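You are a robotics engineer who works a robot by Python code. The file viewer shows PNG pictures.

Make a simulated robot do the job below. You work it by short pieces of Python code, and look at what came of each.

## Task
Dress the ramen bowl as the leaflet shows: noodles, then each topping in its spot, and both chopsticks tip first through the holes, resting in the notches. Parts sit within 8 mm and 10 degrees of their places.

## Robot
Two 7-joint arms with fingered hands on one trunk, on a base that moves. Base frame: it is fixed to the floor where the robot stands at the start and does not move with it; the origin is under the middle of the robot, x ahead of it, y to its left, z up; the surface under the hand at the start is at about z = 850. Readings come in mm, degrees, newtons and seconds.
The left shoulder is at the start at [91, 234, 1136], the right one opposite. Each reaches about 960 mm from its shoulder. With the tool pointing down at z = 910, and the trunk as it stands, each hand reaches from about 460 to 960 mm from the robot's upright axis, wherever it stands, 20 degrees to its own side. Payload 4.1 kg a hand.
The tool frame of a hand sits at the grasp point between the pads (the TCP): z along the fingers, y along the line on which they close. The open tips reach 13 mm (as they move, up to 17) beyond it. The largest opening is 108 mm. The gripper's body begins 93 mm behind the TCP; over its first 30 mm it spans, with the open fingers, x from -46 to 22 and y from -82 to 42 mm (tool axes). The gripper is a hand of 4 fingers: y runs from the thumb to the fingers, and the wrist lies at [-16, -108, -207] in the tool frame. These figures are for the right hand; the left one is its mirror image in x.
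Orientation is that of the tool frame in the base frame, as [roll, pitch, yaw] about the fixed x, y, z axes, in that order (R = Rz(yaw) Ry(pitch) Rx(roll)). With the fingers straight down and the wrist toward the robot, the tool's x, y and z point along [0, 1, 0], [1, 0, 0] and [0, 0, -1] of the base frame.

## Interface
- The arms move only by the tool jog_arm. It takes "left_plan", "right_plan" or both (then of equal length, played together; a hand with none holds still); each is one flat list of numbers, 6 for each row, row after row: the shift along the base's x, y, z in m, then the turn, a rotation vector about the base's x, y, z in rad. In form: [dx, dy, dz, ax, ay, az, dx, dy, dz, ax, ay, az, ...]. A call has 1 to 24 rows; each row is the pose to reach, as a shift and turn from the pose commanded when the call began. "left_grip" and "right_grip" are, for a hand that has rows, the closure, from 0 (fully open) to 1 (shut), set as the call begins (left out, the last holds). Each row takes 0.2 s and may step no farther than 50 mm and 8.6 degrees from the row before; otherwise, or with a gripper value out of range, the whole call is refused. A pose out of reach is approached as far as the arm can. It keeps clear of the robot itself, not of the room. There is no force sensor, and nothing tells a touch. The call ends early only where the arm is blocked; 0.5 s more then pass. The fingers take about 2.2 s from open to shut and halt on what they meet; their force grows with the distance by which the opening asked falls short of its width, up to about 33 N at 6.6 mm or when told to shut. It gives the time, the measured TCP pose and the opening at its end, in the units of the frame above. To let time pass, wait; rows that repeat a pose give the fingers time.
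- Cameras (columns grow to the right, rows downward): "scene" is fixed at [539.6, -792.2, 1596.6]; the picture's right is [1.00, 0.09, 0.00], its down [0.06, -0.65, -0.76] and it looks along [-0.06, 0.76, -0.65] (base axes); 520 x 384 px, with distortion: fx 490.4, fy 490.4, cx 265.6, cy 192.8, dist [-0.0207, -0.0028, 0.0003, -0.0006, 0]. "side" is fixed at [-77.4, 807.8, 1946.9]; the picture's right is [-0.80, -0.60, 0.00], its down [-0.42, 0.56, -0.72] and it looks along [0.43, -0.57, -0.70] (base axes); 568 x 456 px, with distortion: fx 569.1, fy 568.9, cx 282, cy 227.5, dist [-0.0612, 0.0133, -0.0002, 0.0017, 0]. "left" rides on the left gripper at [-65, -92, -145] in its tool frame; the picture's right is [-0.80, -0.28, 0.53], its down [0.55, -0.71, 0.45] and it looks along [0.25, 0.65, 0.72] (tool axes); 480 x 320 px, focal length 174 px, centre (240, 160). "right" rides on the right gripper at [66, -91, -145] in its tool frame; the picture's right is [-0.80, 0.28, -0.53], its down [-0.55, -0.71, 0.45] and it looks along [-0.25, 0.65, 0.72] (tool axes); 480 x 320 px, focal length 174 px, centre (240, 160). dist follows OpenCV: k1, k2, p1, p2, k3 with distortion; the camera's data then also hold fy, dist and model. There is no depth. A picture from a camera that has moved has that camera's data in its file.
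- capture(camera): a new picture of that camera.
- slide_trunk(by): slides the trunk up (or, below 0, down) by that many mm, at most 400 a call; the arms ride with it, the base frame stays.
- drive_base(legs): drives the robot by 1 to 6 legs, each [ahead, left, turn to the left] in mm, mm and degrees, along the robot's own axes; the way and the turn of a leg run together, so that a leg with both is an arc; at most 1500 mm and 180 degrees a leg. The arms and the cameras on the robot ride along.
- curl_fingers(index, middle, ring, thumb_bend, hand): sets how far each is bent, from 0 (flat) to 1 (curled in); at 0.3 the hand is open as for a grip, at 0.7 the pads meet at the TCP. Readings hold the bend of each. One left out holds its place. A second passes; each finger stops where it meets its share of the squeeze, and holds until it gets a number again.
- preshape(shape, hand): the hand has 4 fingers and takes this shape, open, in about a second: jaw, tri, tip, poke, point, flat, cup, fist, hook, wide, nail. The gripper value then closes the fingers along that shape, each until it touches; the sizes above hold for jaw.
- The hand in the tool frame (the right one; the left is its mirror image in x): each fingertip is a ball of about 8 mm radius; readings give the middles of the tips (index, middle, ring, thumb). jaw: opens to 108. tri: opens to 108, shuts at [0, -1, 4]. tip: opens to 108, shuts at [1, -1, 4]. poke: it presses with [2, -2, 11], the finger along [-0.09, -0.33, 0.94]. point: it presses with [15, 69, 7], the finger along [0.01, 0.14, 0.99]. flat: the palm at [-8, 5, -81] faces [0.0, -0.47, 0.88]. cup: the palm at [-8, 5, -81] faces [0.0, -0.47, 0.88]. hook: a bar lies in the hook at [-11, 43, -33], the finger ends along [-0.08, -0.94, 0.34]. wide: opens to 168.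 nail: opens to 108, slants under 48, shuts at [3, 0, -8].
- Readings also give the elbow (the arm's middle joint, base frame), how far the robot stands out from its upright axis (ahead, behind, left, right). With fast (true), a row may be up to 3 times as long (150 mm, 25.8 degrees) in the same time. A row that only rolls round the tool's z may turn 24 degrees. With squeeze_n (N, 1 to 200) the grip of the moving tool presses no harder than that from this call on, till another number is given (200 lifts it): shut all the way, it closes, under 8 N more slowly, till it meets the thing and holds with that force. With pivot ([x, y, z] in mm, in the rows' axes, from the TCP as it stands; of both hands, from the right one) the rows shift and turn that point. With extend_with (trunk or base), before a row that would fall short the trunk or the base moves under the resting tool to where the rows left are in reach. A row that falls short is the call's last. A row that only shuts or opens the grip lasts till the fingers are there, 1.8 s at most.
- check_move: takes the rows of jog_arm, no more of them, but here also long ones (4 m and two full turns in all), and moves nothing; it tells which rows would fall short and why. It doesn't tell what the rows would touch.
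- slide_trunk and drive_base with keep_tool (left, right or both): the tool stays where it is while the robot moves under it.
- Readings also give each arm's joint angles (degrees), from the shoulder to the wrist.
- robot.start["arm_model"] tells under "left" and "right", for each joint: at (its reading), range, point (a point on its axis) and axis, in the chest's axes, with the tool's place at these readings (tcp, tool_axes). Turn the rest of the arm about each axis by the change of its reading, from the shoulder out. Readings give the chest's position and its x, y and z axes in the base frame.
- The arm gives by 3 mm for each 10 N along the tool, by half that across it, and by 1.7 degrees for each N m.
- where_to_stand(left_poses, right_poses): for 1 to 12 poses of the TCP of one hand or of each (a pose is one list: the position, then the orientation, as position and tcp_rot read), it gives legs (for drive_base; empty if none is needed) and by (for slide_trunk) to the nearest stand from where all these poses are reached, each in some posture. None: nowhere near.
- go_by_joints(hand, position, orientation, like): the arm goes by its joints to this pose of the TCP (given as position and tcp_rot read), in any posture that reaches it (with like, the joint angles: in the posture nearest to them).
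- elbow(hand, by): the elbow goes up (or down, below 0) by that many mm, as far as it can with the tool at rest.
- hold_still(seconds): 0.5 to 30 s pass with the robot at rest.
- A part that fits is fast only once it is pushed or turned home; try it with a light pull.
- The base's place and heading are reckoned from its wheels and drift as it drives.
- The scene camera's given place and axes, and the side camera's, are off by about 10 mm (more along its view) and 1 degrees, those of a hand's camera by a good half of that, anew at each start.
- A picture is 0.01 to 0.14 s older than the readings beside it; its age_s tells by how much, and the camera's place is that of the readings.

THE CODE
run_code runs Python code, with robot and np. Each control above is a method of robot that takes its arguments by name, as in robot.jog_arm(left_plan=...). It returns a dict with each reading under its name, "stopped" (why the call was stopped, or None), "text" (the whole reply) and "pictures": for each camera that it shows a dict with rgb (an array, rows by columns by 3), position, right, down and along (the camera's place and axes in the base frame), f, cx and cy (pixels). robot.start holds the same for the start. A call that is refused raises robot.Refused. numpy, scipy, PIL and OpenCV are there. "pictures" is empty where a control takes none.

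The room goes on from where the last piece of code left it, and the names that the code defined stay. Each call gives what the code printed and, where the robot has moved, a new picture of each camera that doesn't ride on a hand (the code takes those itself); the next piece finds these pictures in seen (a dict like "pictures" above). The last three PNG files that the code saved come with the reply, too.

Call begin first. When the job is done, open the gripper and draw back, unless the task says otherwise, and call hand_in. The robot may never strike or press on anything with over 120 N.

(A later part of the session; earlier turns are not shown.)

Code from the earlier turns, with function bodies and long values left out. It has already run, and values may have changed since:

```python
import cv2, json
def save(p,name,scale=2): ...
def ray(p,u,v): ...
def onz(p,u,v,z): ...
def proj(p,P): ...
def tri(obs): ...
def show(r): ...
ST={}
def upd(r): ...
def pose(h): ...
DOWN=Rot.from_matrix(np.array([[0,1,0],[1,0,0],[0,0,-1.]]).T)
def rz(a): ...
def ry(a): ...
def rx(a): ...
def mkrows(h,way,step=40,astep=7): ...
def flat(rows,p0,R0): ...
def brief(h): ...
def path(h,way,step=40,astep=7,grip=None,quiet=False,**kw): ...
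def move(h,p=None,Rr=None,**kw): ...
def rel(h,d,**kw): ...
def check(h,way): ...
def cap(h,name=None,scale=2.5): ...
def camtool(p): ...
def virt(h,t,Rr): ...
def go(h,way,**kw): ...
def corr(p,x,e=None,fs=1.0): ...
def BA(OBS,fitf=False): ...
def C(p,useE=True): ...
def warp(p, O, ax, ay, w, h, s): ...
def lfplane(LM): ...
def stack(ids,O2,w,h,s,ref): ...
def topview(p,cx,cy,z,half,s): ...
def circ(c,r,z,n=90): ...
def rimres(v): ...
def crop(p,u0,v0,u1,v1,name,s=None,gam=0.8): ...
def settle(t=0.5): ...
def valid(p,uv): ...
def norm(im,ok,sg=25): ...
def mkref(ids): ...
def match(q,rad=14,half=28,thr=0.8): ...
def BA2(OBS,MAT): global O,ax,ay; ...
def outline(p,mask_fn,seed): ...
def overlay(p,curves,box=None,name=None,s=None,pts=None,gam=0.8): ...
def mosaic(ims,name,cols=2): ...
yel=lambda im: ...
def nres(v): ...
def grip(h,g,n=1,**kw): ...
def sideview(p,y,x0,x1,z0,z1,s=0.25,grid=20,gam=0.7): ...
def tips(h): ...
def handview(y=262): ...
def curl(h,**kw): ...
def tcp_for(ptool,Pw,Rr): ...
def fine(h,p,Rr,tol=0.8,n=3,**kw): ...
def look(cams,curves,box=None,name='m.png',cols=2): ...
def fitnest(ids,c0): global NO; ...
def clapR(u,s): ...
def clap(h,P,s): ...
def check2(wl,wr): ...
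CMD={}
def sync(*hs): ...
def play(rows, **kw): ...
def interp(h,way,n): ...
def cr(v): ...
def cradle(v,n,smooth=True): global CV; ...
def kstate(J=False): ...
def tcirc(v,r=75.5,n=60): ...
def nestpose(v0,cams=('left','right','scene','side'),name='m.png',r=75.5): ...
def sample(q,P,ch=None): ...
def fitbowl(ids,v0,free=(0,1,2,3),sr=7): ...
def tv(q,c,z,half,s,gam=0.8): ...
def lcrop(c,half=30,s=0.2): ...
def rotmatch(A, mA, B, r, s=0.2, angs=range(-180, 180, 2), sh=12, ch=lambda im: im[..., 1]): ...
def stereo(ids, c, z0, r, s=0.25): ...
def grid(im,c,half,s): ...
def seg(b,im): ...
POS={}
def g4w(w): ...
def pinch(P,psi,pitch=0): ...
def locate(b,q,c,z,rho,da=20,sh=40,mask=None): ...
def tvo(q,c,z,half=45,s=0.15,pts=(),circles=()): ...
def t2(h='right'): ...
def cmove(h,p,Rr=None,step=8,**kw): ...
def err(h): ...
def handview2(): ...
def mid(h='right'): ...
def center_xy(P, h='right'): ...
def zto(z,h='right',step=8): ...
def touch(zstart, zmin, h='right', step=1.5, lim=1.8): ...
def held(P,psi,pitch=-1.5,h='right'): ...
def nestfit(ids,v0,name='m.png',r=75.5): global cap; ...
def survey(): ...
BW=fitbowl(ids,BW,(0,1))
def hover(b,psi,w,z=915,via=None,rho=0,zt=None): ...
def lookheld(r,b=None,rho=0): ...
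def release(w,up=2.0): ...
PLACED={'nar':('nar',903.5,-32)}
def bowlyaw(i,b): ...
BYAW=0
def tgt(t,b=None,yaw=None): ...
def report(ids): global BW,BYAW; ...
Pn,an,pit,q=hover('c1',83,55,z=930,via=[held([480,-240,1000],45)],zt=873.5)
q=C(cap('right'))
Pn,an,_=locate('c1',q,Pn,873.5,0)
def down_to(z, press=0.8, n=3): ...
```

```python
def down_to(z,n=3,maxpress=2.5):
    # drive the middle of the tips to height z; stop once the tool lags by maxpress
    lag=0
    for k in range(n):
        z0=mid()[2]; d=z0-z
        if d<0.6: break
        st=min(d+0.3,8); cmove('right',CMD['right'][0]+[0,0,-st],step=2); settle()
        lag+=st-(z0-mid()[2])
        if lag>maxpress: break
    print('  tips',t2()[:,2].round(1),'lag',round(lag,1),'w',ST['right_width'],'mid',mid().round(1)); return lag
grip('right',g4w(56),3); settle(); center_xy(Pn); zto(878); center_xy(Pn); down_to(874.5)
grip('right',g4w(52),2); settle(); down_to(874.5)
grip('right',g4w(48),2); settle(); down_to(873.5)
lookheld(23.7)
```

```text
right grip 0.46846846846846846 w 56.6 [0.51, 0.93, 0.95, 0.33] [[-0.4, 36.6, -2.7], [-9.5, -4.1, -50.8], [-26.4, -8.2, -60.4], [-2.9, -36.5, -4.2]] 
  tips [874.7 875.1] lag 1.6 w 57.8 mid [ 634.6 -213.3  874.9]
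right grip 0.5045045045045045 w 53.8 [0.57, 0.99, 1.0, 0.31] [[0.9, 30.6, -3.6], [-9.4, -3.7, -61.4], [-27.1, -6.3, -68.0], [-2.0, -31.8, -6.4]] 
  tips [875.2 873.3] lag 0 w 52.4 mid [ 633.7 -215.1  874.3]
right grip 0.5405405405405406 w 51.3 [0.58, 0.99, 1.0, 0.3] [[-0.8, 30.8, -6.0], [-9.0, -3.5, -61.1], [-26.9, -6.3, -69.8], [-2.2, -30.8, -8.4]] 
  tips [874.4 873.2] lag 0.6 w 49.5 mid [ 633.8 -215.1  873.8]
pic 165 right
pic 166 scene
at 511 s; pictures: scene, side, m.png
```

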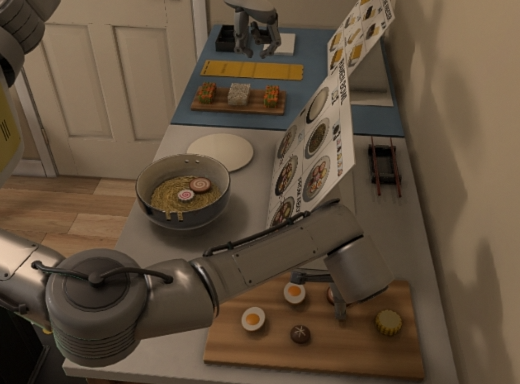

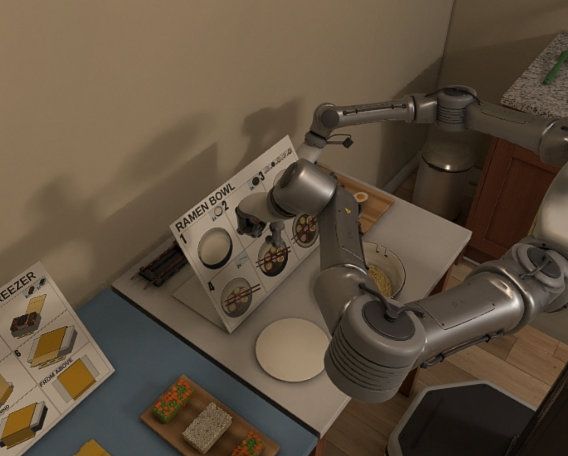

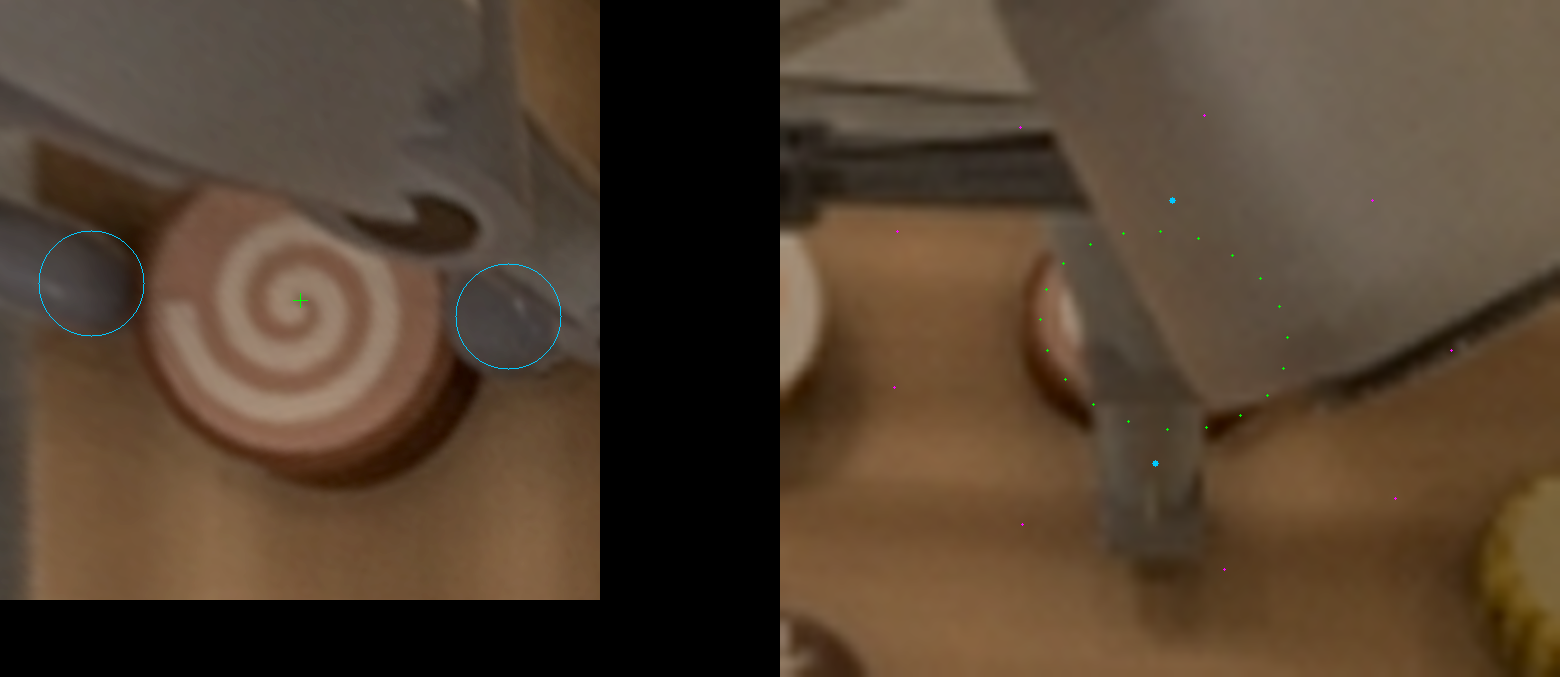

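```python
cmove('right',CMD['right'][0]+[0,0,-0.8]); grip('right',1.0,1,squeeze_n=5); settle(0.7); print(ST['right_width'],t2())
cmove('right',CMD['right'][0]+[0,0,16],step=5); settle(1); print(ST['right_width'],t2())
if ST['right_width']>43.5:
    TGT=tgt('cB')+[-1.2,0,0]; psi=83+(-48+BYAW-an); print(TGT,psi)
    go('right',[held([630,-225,965],83,pit),held([460,-240,975],60,pit),held([TGT[0],TGT[1],975],psi,pit),held([TGT[0],TGT[1]-2,945],psi,pit)],step=25,astep=4); settle(); print(ST['right_width'])
    sync('right'); center_xy(TGT); zto(918); center_xy(TGT)
    q=C(cap('right')); b=fitbowl([q['id']],BW,(0,1)); print(mid(),TGT)
    mosaic([tvo(q,TGT,mid()[2]+0.5,pts=t2(),circles=[(TGT,23.7)]),tvo(q,BW,903.5,half=100,s=0.3,circles=[(tgt('nar'),18),(tgt('cA'),23.7)],pts=t2())],'m.png')
```

```text
right grip 1.0 w 46.4 [0.59, 0.97, 0.99, 0.31] [[0.3, 30.0, -6.5], [-9.8, -4.2, -56.9], [-26.8, -6.7, -66.3], [-0.8, -31.5, -8.1]] 
47.2 [[ 636.524 -186.026  874.879]
 [ 632.501 -246.769  873.782]]
47.2 [[ 635.122 -183.241  890.43 ]
 [ 631.1   -243.982  889.227]]
[274.789  35.996   0.   ] 38.400000000000205
right t 522.0 [273.7, 33.1, 936.4] [178.7, 0.1, 128.7] w 0.0 J [75.3, 15.2, -85.9, 128.9, 31.9, -89.3, 90.0] elb [331.7, -364.4, 1116.6] chest [-124.3, -139.1, 1204.3]  
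0.0
pic 167 right
bowl [301.9  -5.9  97.2 943. ] 20 0.37
[274.68   36.834 915.564] [274.789  35.996   0.   ]
at 525 s; pictures: scene, side, m.png
```

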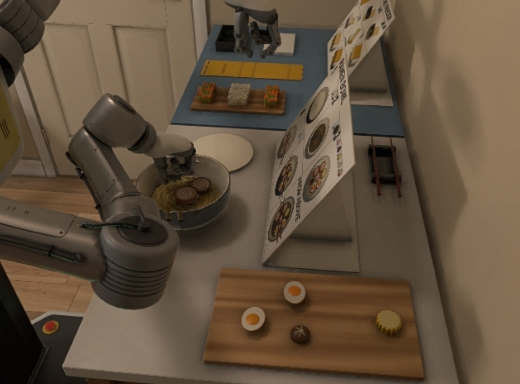

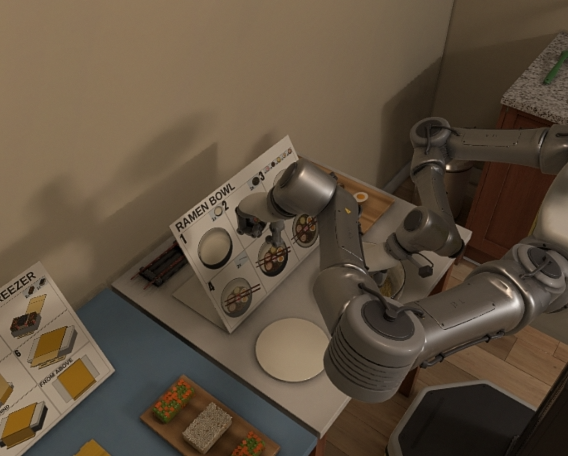

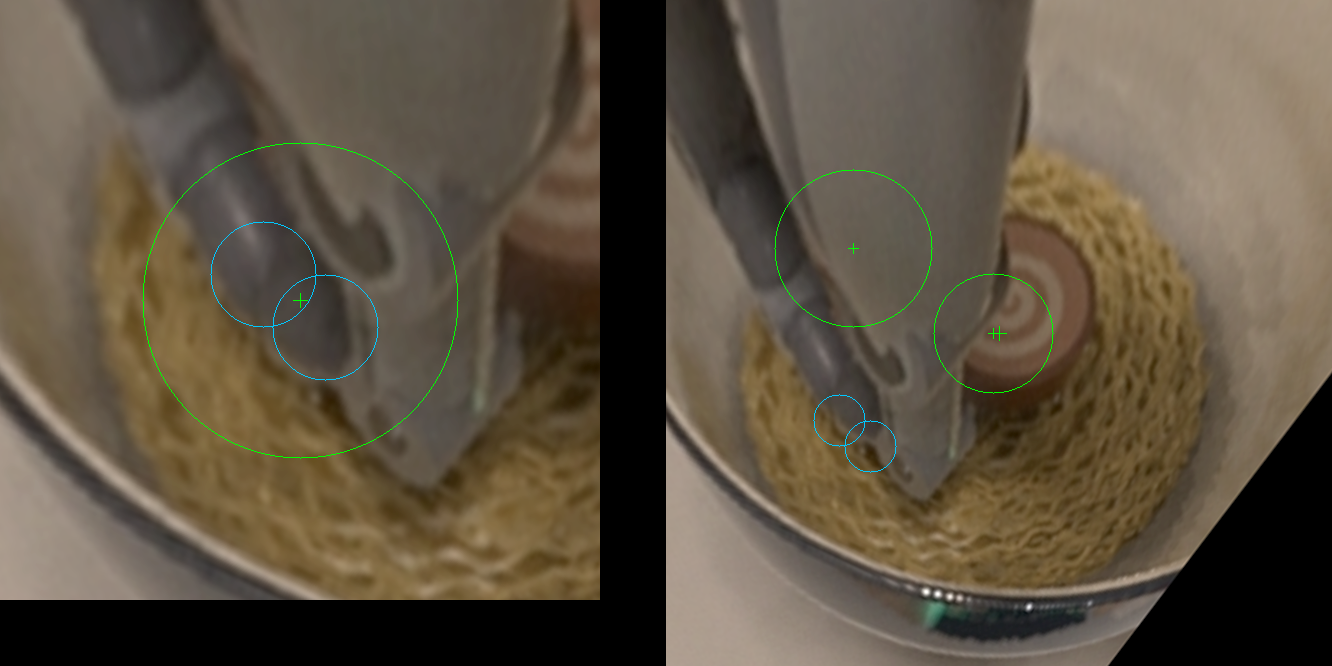

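```python
cmove('right',CMD['right'][0]+[0,0,70],step=20); grip('right',g4w(56),3,squeeze_n=200)
ids=survey(); BW=fitbowl(ids,BW,(0,1))
print(stereo(ids,(305,-5),912,18))
mosaic([tvo(C(i),BW,913,half=100,s=0.26,circles=[(tgt('nar'),18),(tgt('cA'),23.7),(tgt('cB'),23.7)]) for i in ids]+[overlay(C(cap(c)),[circ(BW,70,900,9)]) for c in('scene','side')],'m.png')
```

```text
right grip 0.46846846846846846 w 57.3 [0.52, 0.93, 0.95, 0.34] [[-0.5, 35.8, -2.7], [-7.7, -3.3, -50.9], [-26.8, -8.0, -59.8], [-3.1, -36.7, -4.3]] 
pic 168 right
pic 169 right
bowl [304.1  -6.3  97.2 943. ] 127 0.25
(np.float32(0.9614385), np.float64(910.5))
pic 170 scene
pic 171 side
at 532 s; pictures: scene, side, m.png
```

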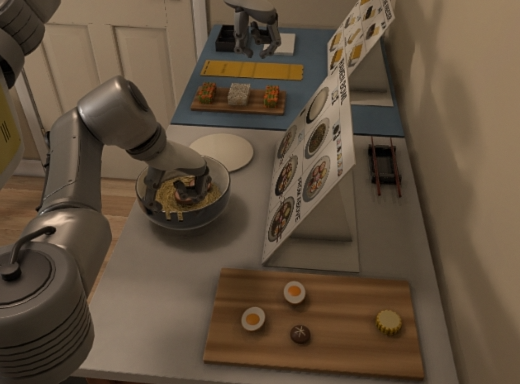

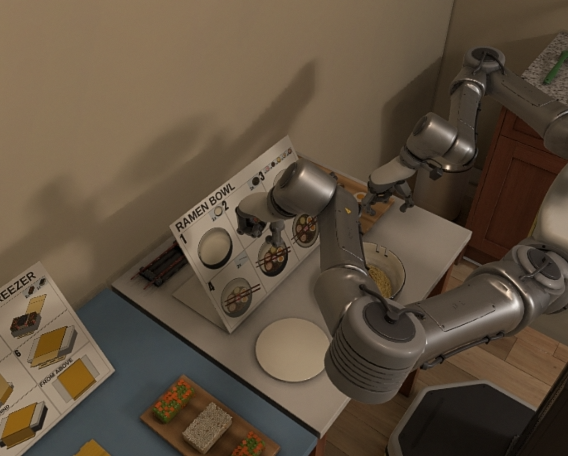

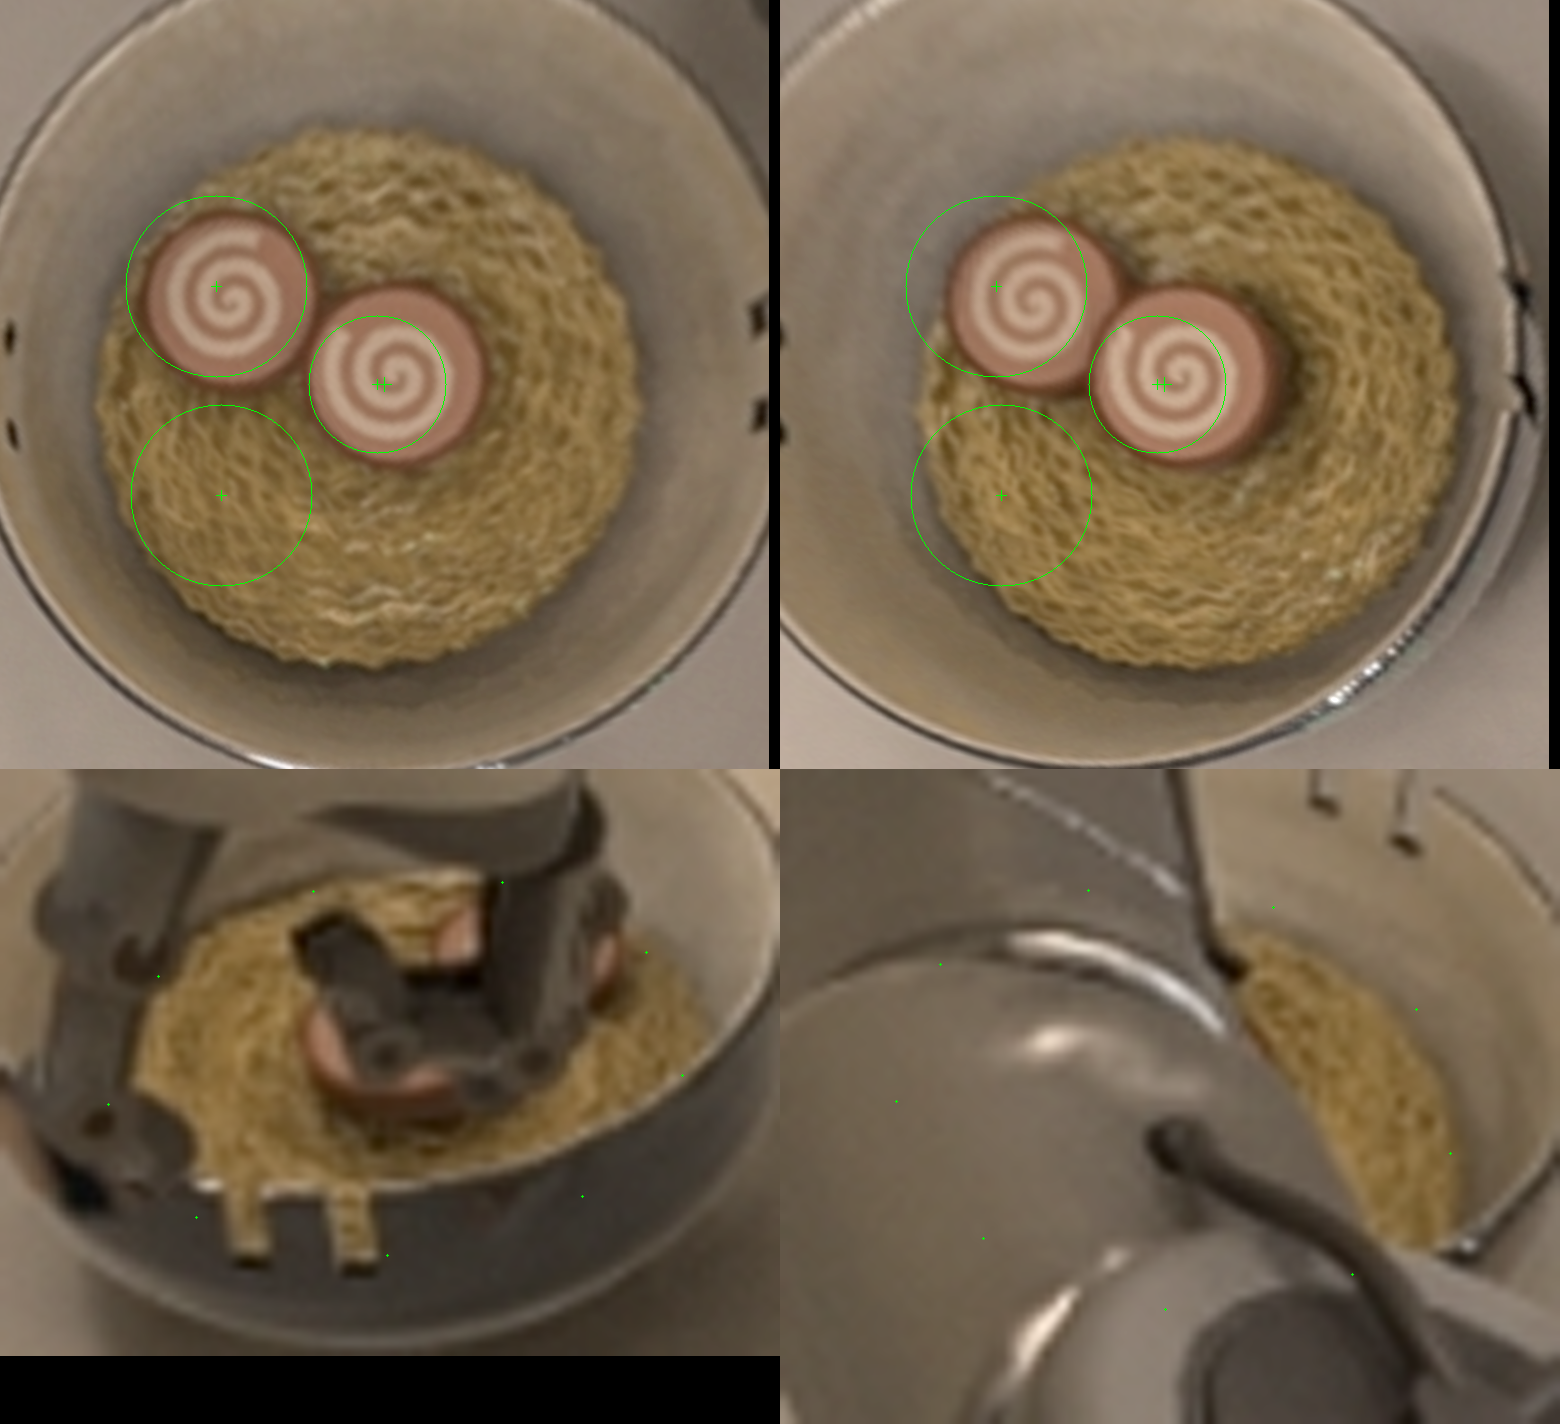

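```python
print(stereo(ids,(307,-9),911,18))
for i in ids: Pc,an,_=locate('c1',C(i),[307,-9],911.5,-46)
upd(robot.preshape(shape='tip',hand='right')); grip('right',g4w(56),3); settle()
POS['c1']=Pc
Pn,an,pit,q=hover('c1',0,56,z=950,via=[held([310,-60,1010],10)],rho=an,zt=911.5)
sync('right'); zto(925); center_xy(Pn); zto(912); center_xy(Pn); down_to(907.5)
grip('right',1.0,1,squeeze_n=8); settle(0.7); print(ST['right_width'],t2())
cmove('right',CMD['right'][0]+[0,0,5],step=2); settle(); print(ST['right_width'],t2())
lookheld(23.7)
```

```text
(np.float32(0.96426946), np.float64(910.5))
locate c1 right [306.8  -9.2 911.5] rot -40.0 score 0.99
locate c1 right [307.2  -9.6 911.5] rot -42.0 score 0.99
right grip 0.46846846846846846 w 58.0 [0.49, 0.93, 0.95, 0.48] [[0.3, 36.0, 4.0], [-9.2, -4.3, -50.5], [-26.8, -8.0, -59.8], [-4.1, -36.6, 2.1]] 
right grip 0.46846846846846846 w 58.0 [0.49, 0.93, 0.95, 0.48] [[0.3, 36.0, 4.0], [-9.2, -4.3, -50.5], [-26.8, -8.0, -59.8], [-4.1, -36.6, 2.1]] 
pitch -1.4991341281577855
right t 539.3 [306.7, -8.2, 952.0] [178.5, 0.2, 90.1] w 58.0 J [98.7, 15.3, -94.8, 129.2, 54.6, -96.0, 137.6] elb [342.7, -314.6, 1261.8] chest [-123.5, -139.7, 1197.1]  
pic 172 right
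locate c1 right [308.2  -8.  911.5] rot -46.0 score 0.71
  tips [907.3 907.4] lag 0.1 w 58.0 mid [307.3  -7.5 907.3]
right grip 1.0 w 47.8 [0.54, 0.94, 0.96, 0.5] [[0.6, 29.3, 4.4], [-9.0, -3.8, -52.9], [-26.8, -7.5, -61.8], [-3.4, -32.7, 1.4]] 
43.9 [[334.991  -4.463 907.612]
 [275.59   -8.869 907.172]]
45.0 [[334.891  -5.163 910.412]
 [275.49   -9.569 909.972]]
pic 173 right
pic 174 scene
at 550 s; pictures: scene, side, m.png
```

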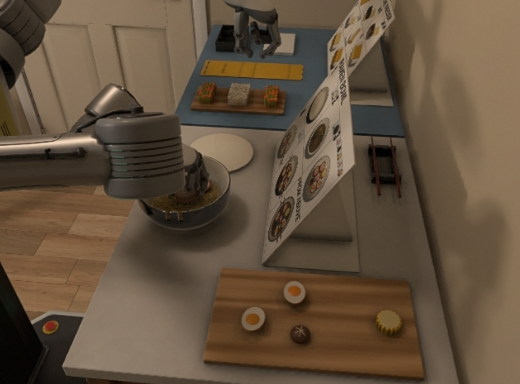

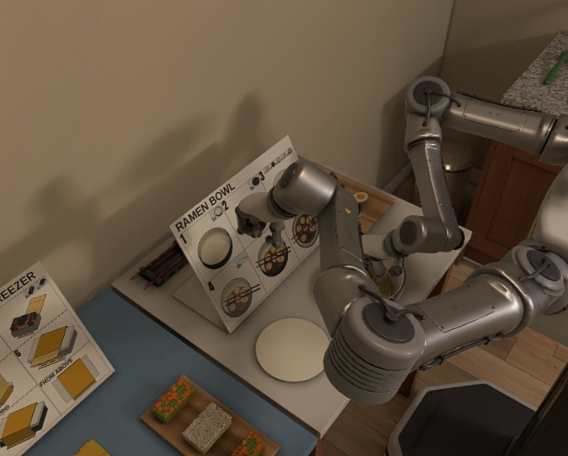

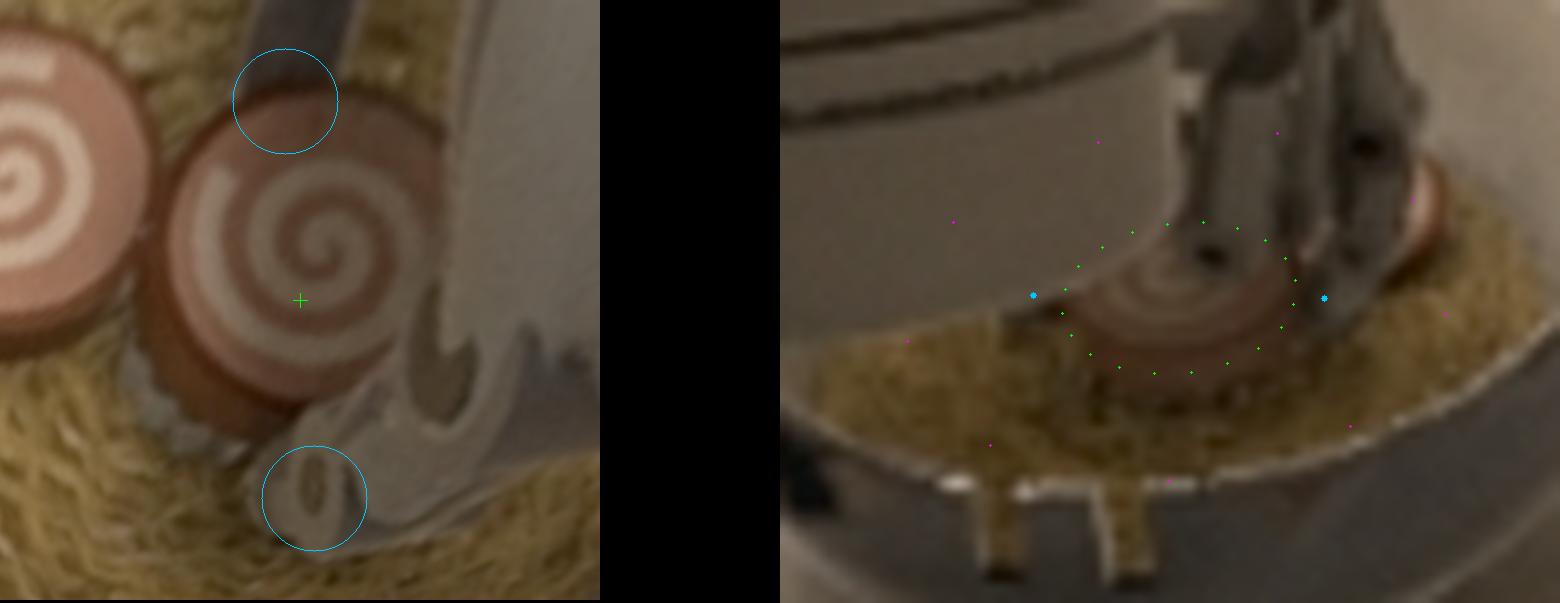

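```python
def turn_to(P,psi,pit,step=4):
    # command so that the middle of the tips goes to P with yaw psi (keeps the present offset between command and reading)
    p,Rr=held(P,psi,pit); e=err('right')[0]; cmove('right',p-e,Rr,step=step); settle()
M=mid(); M[2]=911.5
print(check('right',[held(M,-44,pit)]))
turn_to(M,-44,pit); center_xy(M); print(t2(),ST['right_width'],ST['right_tcp_rot']); down_to(907.5)
grip('right',g4w(57),3); settle(); cmove('right',CMD['right'][0]+[0,0,30],step=6)
go('right',[held([305,-20,975],-10,pit)]); settle(); q=C(cap('right')); Pn,an,_=locate('c1',q,Pc,914,-85)
mosaic([tvo(q,BW,914,half=100,s=0.26,circles=[(Pn,23.7)])],'m.png')
```

```text
every row is in reach
right fingertips at the last pose, as now bent (base frame): [[329.0, -27.0, 913.0], [298.0, -11.0, 979.0], [284.0, -24.0, 987.0], [283.0, 12.0, 912.0]]
[[328.399 -26.814 913.01 ]
 [282.479  11.12  912.355]] 45.0 [178.3, 0.1, 46.3]
  tips [907.1 906.5] lag -0.4 w 45.0 mid [305.8  -7.2 906.8]
right grip 0.4594594594594595 w 60.3 [0.48, 0.93, 0.95, 0.47] [[0.3, 36.2, 5.7], [-8.6, -4.0, -50.3], [-27.4, -7.1, -60.8], [-4.1, -36.8, 3.6]] 
right t 560.0 [304.1, -17.9, 978.4] [178.6, -0.1, 79.6] w 60.3 J [110.8, 15.5, -96.9, 129.7, 67.8, -90.9, 150.0] elb [323.7, -290.5, 1336.2] chest [-123.0, -138.4, 1195.6]  
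pic 175 right
locate c1 right [305.6  -8.8 914. ] rot -89.0 score 0.85
at 560 s; pictures: scene, side, m.png
```

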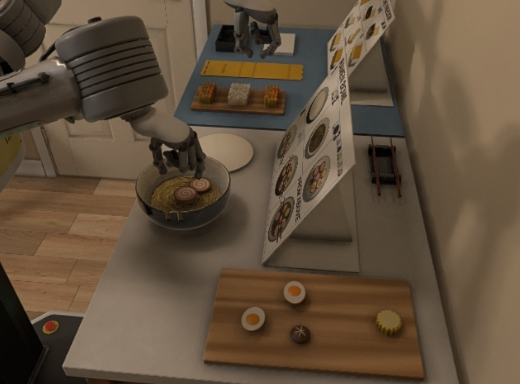

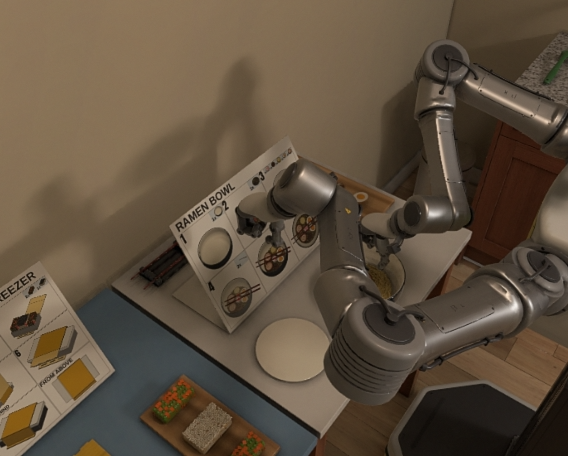

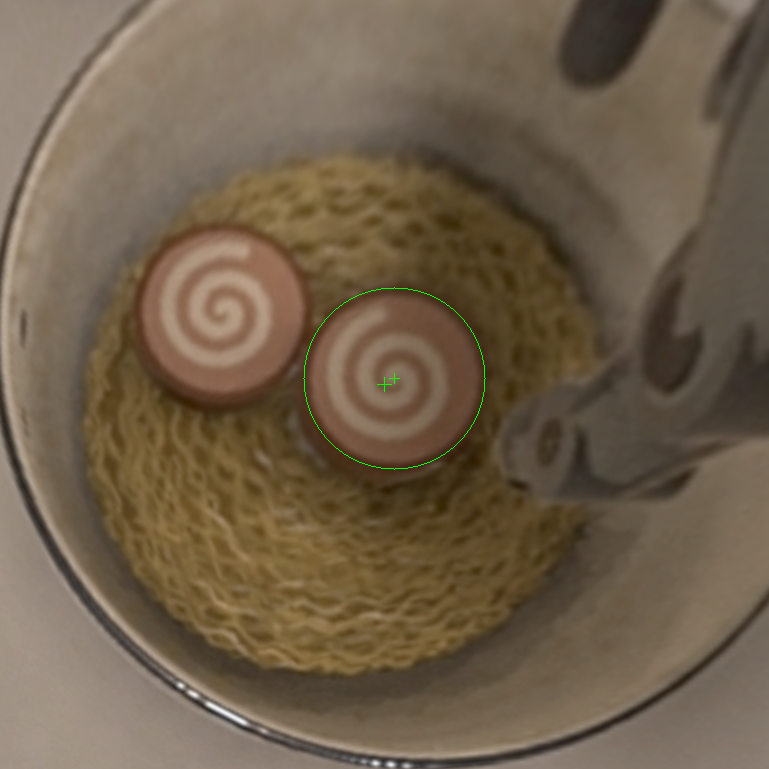

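```python
go('right',[held([Pn[0],Pn[1],945],-3,pit)],grip=g4w(56)); settle()
sync('right'); zto(925); center_xy(Pn); zto(913); center_xy(Pn); down_to(908.5)
grip('right',1.0,1,squeeze_n=8); settle(1); print(ST['right_width'],t2()); off=Pn-mid(); print(off)
cmove('right',CMD['right'][0]+[0,0,11],step=3); settle(); print(ST['right_width'])
psi=-3+(-48+BYAW+88); TGT=tgt('cB')+[-1,0,0]
turn_to([TGT[0],TGT[1],920],psi,pit); center_xy(TGT); zto(912); center_xy(TGT); print(t2(),ST['right_width'])
q=C(cap('right')); b=fitbowl([q['id']],BW,(0,1))
mosaic([tvo(q,TGT,mid()[2]+5,pts=t2(),circles=[(TGT,23.7)]),tvo(q,BW,903.5,half=100,s=0.3,circles=[(tgt('nar'),18),(tgt('cA'),23.7)],pts=t2())],'m.png')
```

```text
right t 561.4 [307.3, -6.7, 950.2] [178.4, -0.3, 87.1] w 57.2 J [108.0, 14.3, -101.0, 128.9, 59.1, -87.5, 145.9] elb [328.1, -291.9, 1314.0] chest [-122.9, -138.3, 1195.6]  
  tips [907.5 907.8] lag -0.6 w 57.0 mid [305.2  -9.1 907.6]
right grip 1.0 w 44.5 [0.54, 0.96, 0.98, 0.53] [[0.4, 29.1, 2.8], [-9.3, -3.5, -55.2], [-26.8, -7.4, -64.8], [-2.4, -31.9, 3.5]] 
44.2 [[334.645  -8.218 910.313]
 [273.616  -8.029 908.113]]
[ 1.469 -0.677  4.787]
44.8
[[297.641  55.386 912.462]
 [251.538  15.403 910.17 ]] 44.4
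pic 176 right
bowl [307.6  -5.6  97.2 943. ] 20 0.52
at 579 s; pictures: scene, side, m.png
```

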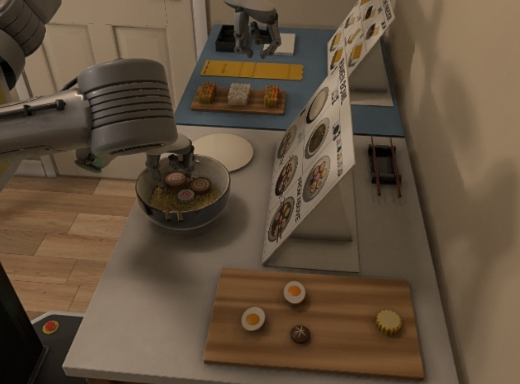

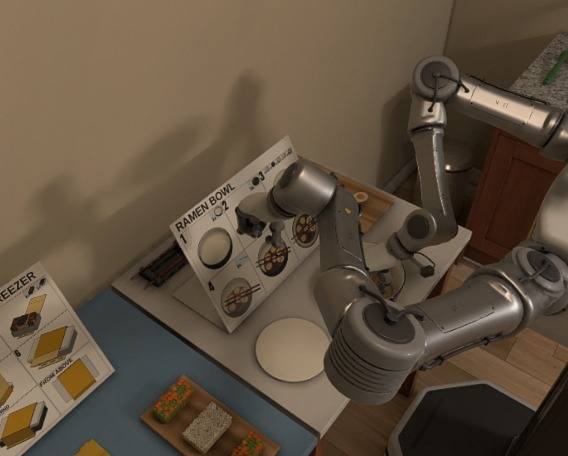

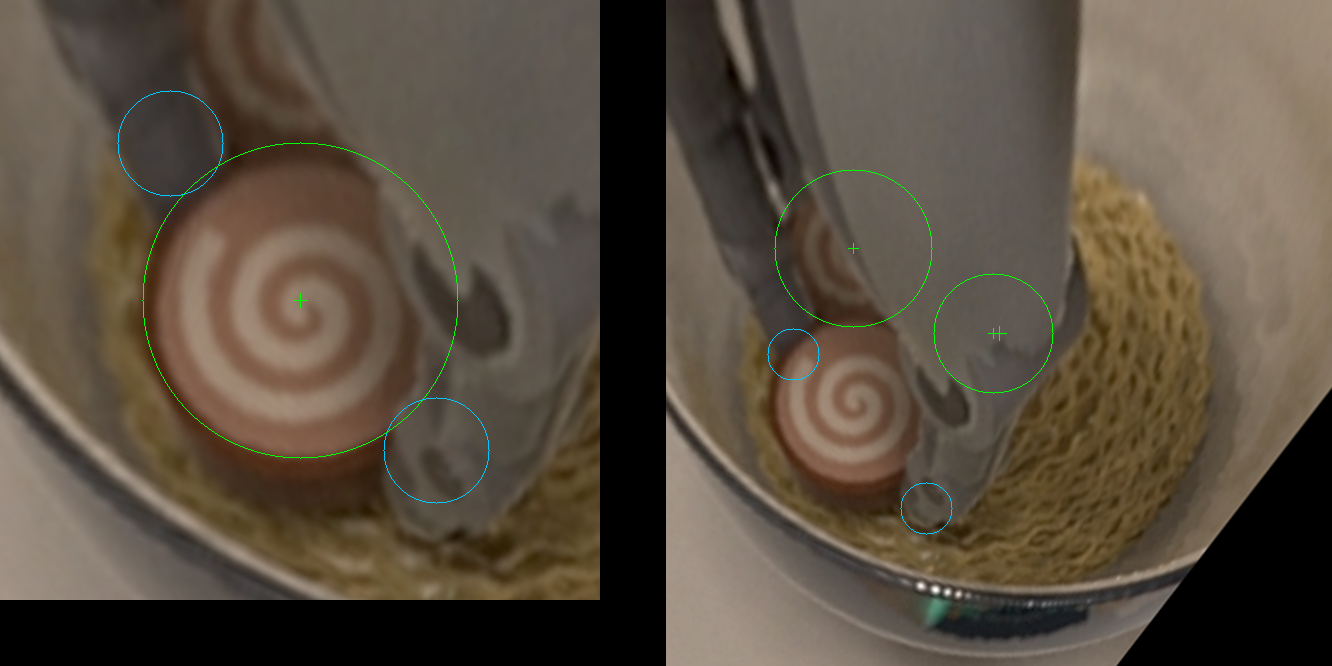

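```python
center_xy(TGT+[1.2,0,0]); down_to(904.3); release(52,up=0.0)
PLACED['c1']=('cB',904,-48)
res=report(survey())
```

```text
tips [904.1 901.8] lag -1.1 w 45.2 mid [274.9  36.1 902.9]
right grip 0.5045045045045045 w 55.0 [0.5, 1.0, 1.0, 0.48] [[0.1, 33.2, 5.3], [-9.4, -3.2, -63.3], [-27.0, -4.1, -70.8], [-4.1, -38.2, 3.0]] 
[[301.361  58.474 901.371]
 [248.937  11.822 902.844]] (array([-1.5, -0.3, -1.2]), array([-0.1, -0.1,  0. ]))
pic 177 right
pic 178 right
bowl [304.3  -5.5  97.2 943. ] 132 0.49
bowl [304.5  -6.1  97.2 943. ] 84 0.26
bowl [304.3  -4.8  97.2 943. ] 44 0.18
bowl yaw [1.6 1.6]
locate nar right [304.6  -2.2 903.5] rot -28.399999999999793 score 0.97
locate c2 right [327.7  35.  904. ] rot 6.6000000000002075 score 0.97
locate c1 right [276.2  35.1 904. ] rot -40.39999999999979 score 0.97
locate nar right [304.2  -1.1 903.5] rot -28.399999999999793 score 0.96
locate c2 right [327.1  35.8 904. ] rot 8.600000000000207 score 0.96
locate c1 right [275.6  36.1 904. ] rot -40.39999999999979 score 0.96
ERR nar [[0.2, 2.2, 2.0, 1.0], [0.0, 2.0, 2.0, 1.0]]
ERR c2 [[-2.0, -2.6, 0.0, 1.0], [-2.4, -3.0, 2.0, 1.0]]
ERR c1 [[0.8, -1.0, 6.0, 1.0], [0.4, -1.2, 6.0, 1.0]]
at 591 s; pictures: scene, side, m.png
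```

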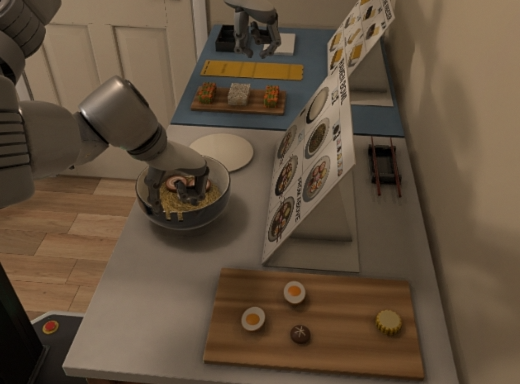

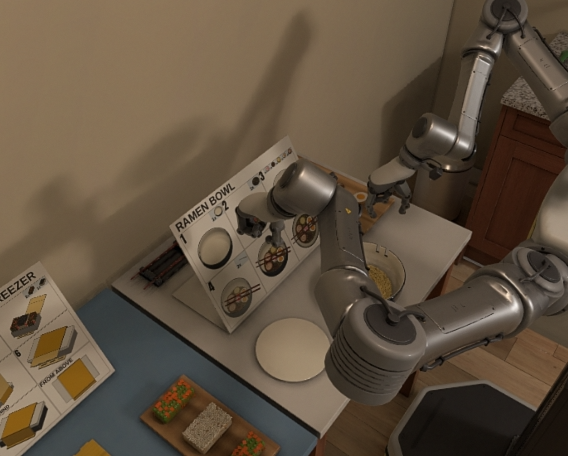

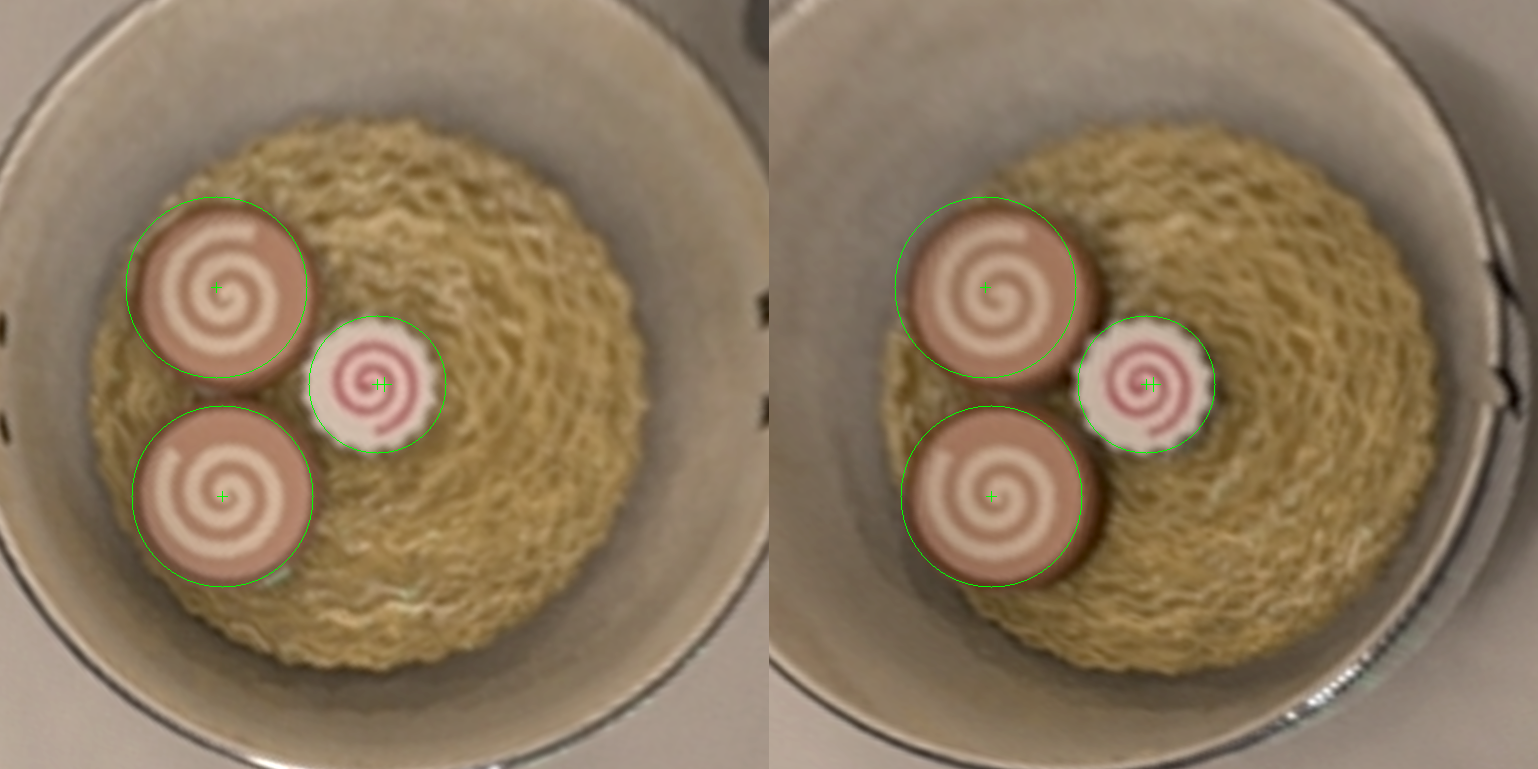

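```python
Rv=rz(-10)*ry(-30)*DOWN
go('right',[([400,-250,1020],rz(10)*ry(-5)*DOWN),([560,-335,935],Rv)]); settle(); p=cap('right','r.png'); q=C(p); print(q['position'])
def facing(q,P,half=35,s=0.09):
    d=np.array(P)-q['position']; d[2]=0; d/=np.linalg.norm(d); a=np.cross(d,[0,0,1]); n=int(2*half/s)
    im,_=warp(q,np.array(P)-a*half+[0,0,half],a,[0,0,-1],n,n,s); im=np.clip((im/255.)**.7*300,0,255).astype(np.uint8)
    for z in range(int(P[2]-half)//5*5+5,int(P[2]+half),5): cv2.putText(im,'- %d'%z,(0,int((P[2]+half-z)/s)+4),0,.4,(0,255,0))
    return im
mosaic([facing(q,np.r_[POS[k][:2],873]) for k in('mush','e1')],'m.png')
```

```text
right t 594.2 [559.5, -334.1, 936.2] [150.2, 0.1, 79.8] w 54.2 J [89.3, 54.6, -121.9, 119.2, 4.3, -77.8, 133.7] elb [284.4, -579.8, 1256.8] chest [-123.3, -140.7, 1194.8]  
pic 179 right
[ 419.007 -243.411 1009.625]
at 595 s; pictures: scene, side, r.png, m.png
```

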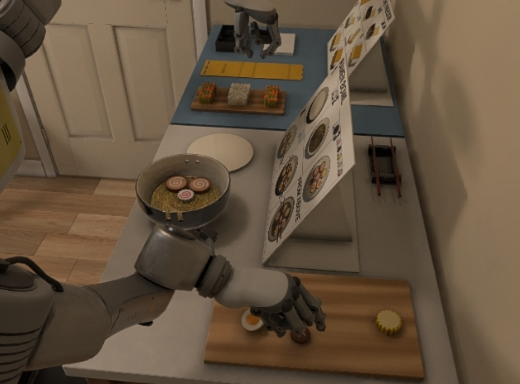

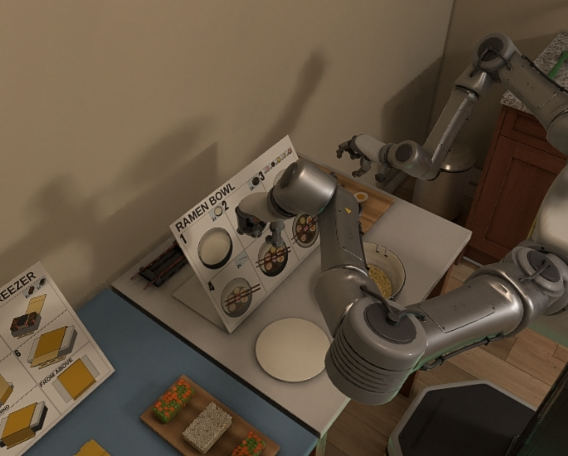

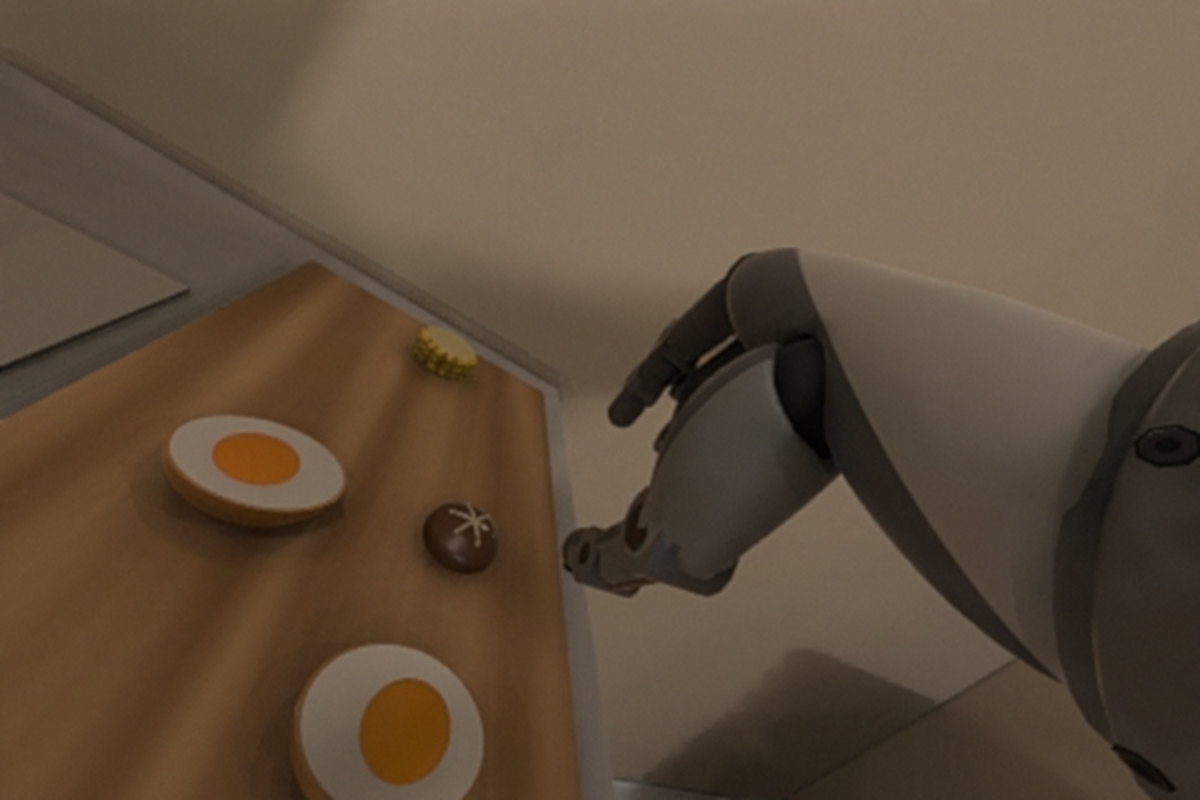

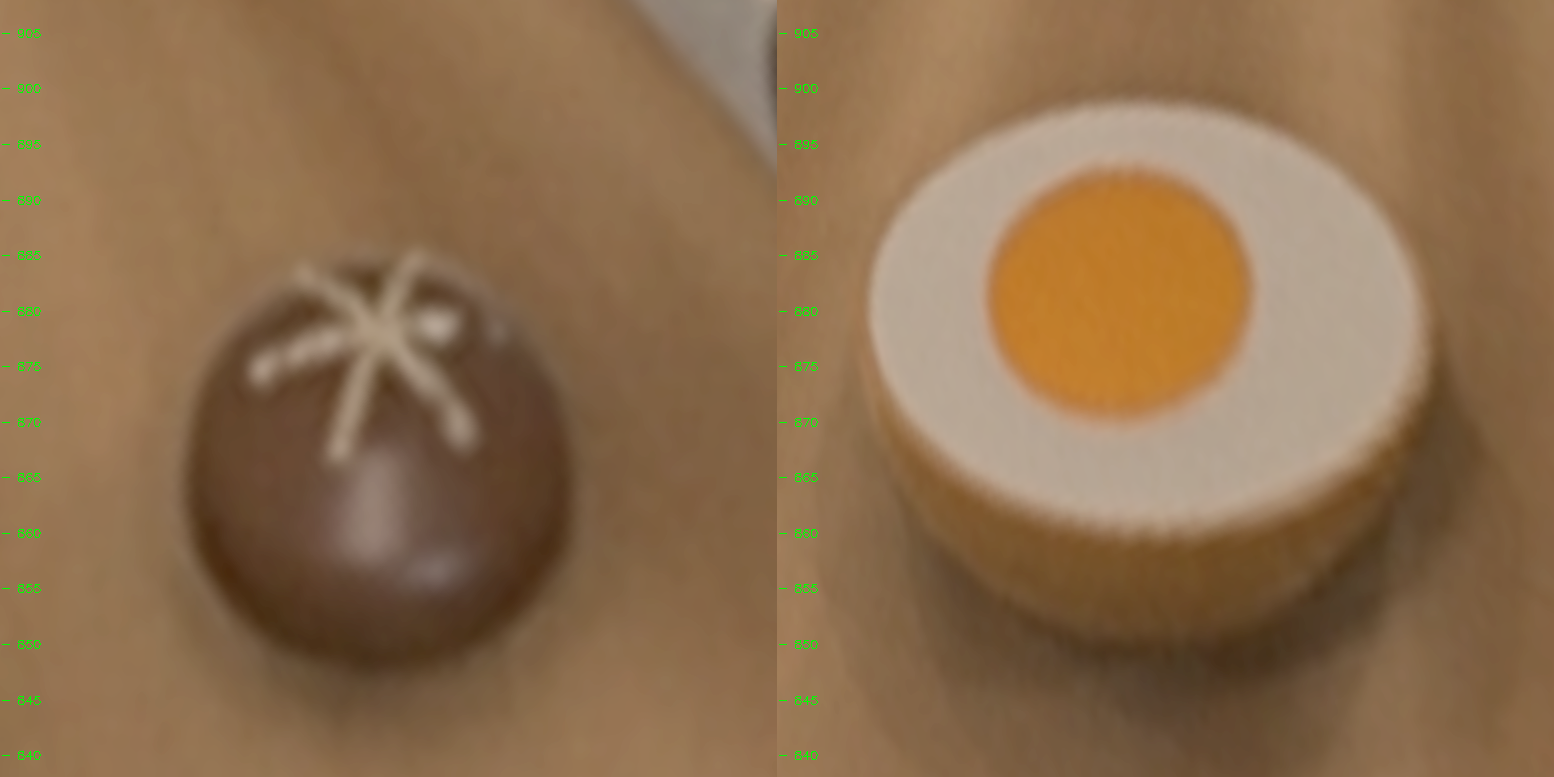

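```python
p=cap('scene','a.png',2.2); q=cap('right','b.png',2.5)
Q=C(q); M=POS['mush']
mosaic([facing(Q,[M[0],M[1],870],half=30),tvo(Q,M,868)],'m.png')
print(Q['position'])
```

```text
pic 180 scene
pic 181 right
[ 419.007 -243.411 1009.625]
at 595 s; pictures: a.png, b.png, m.png
```

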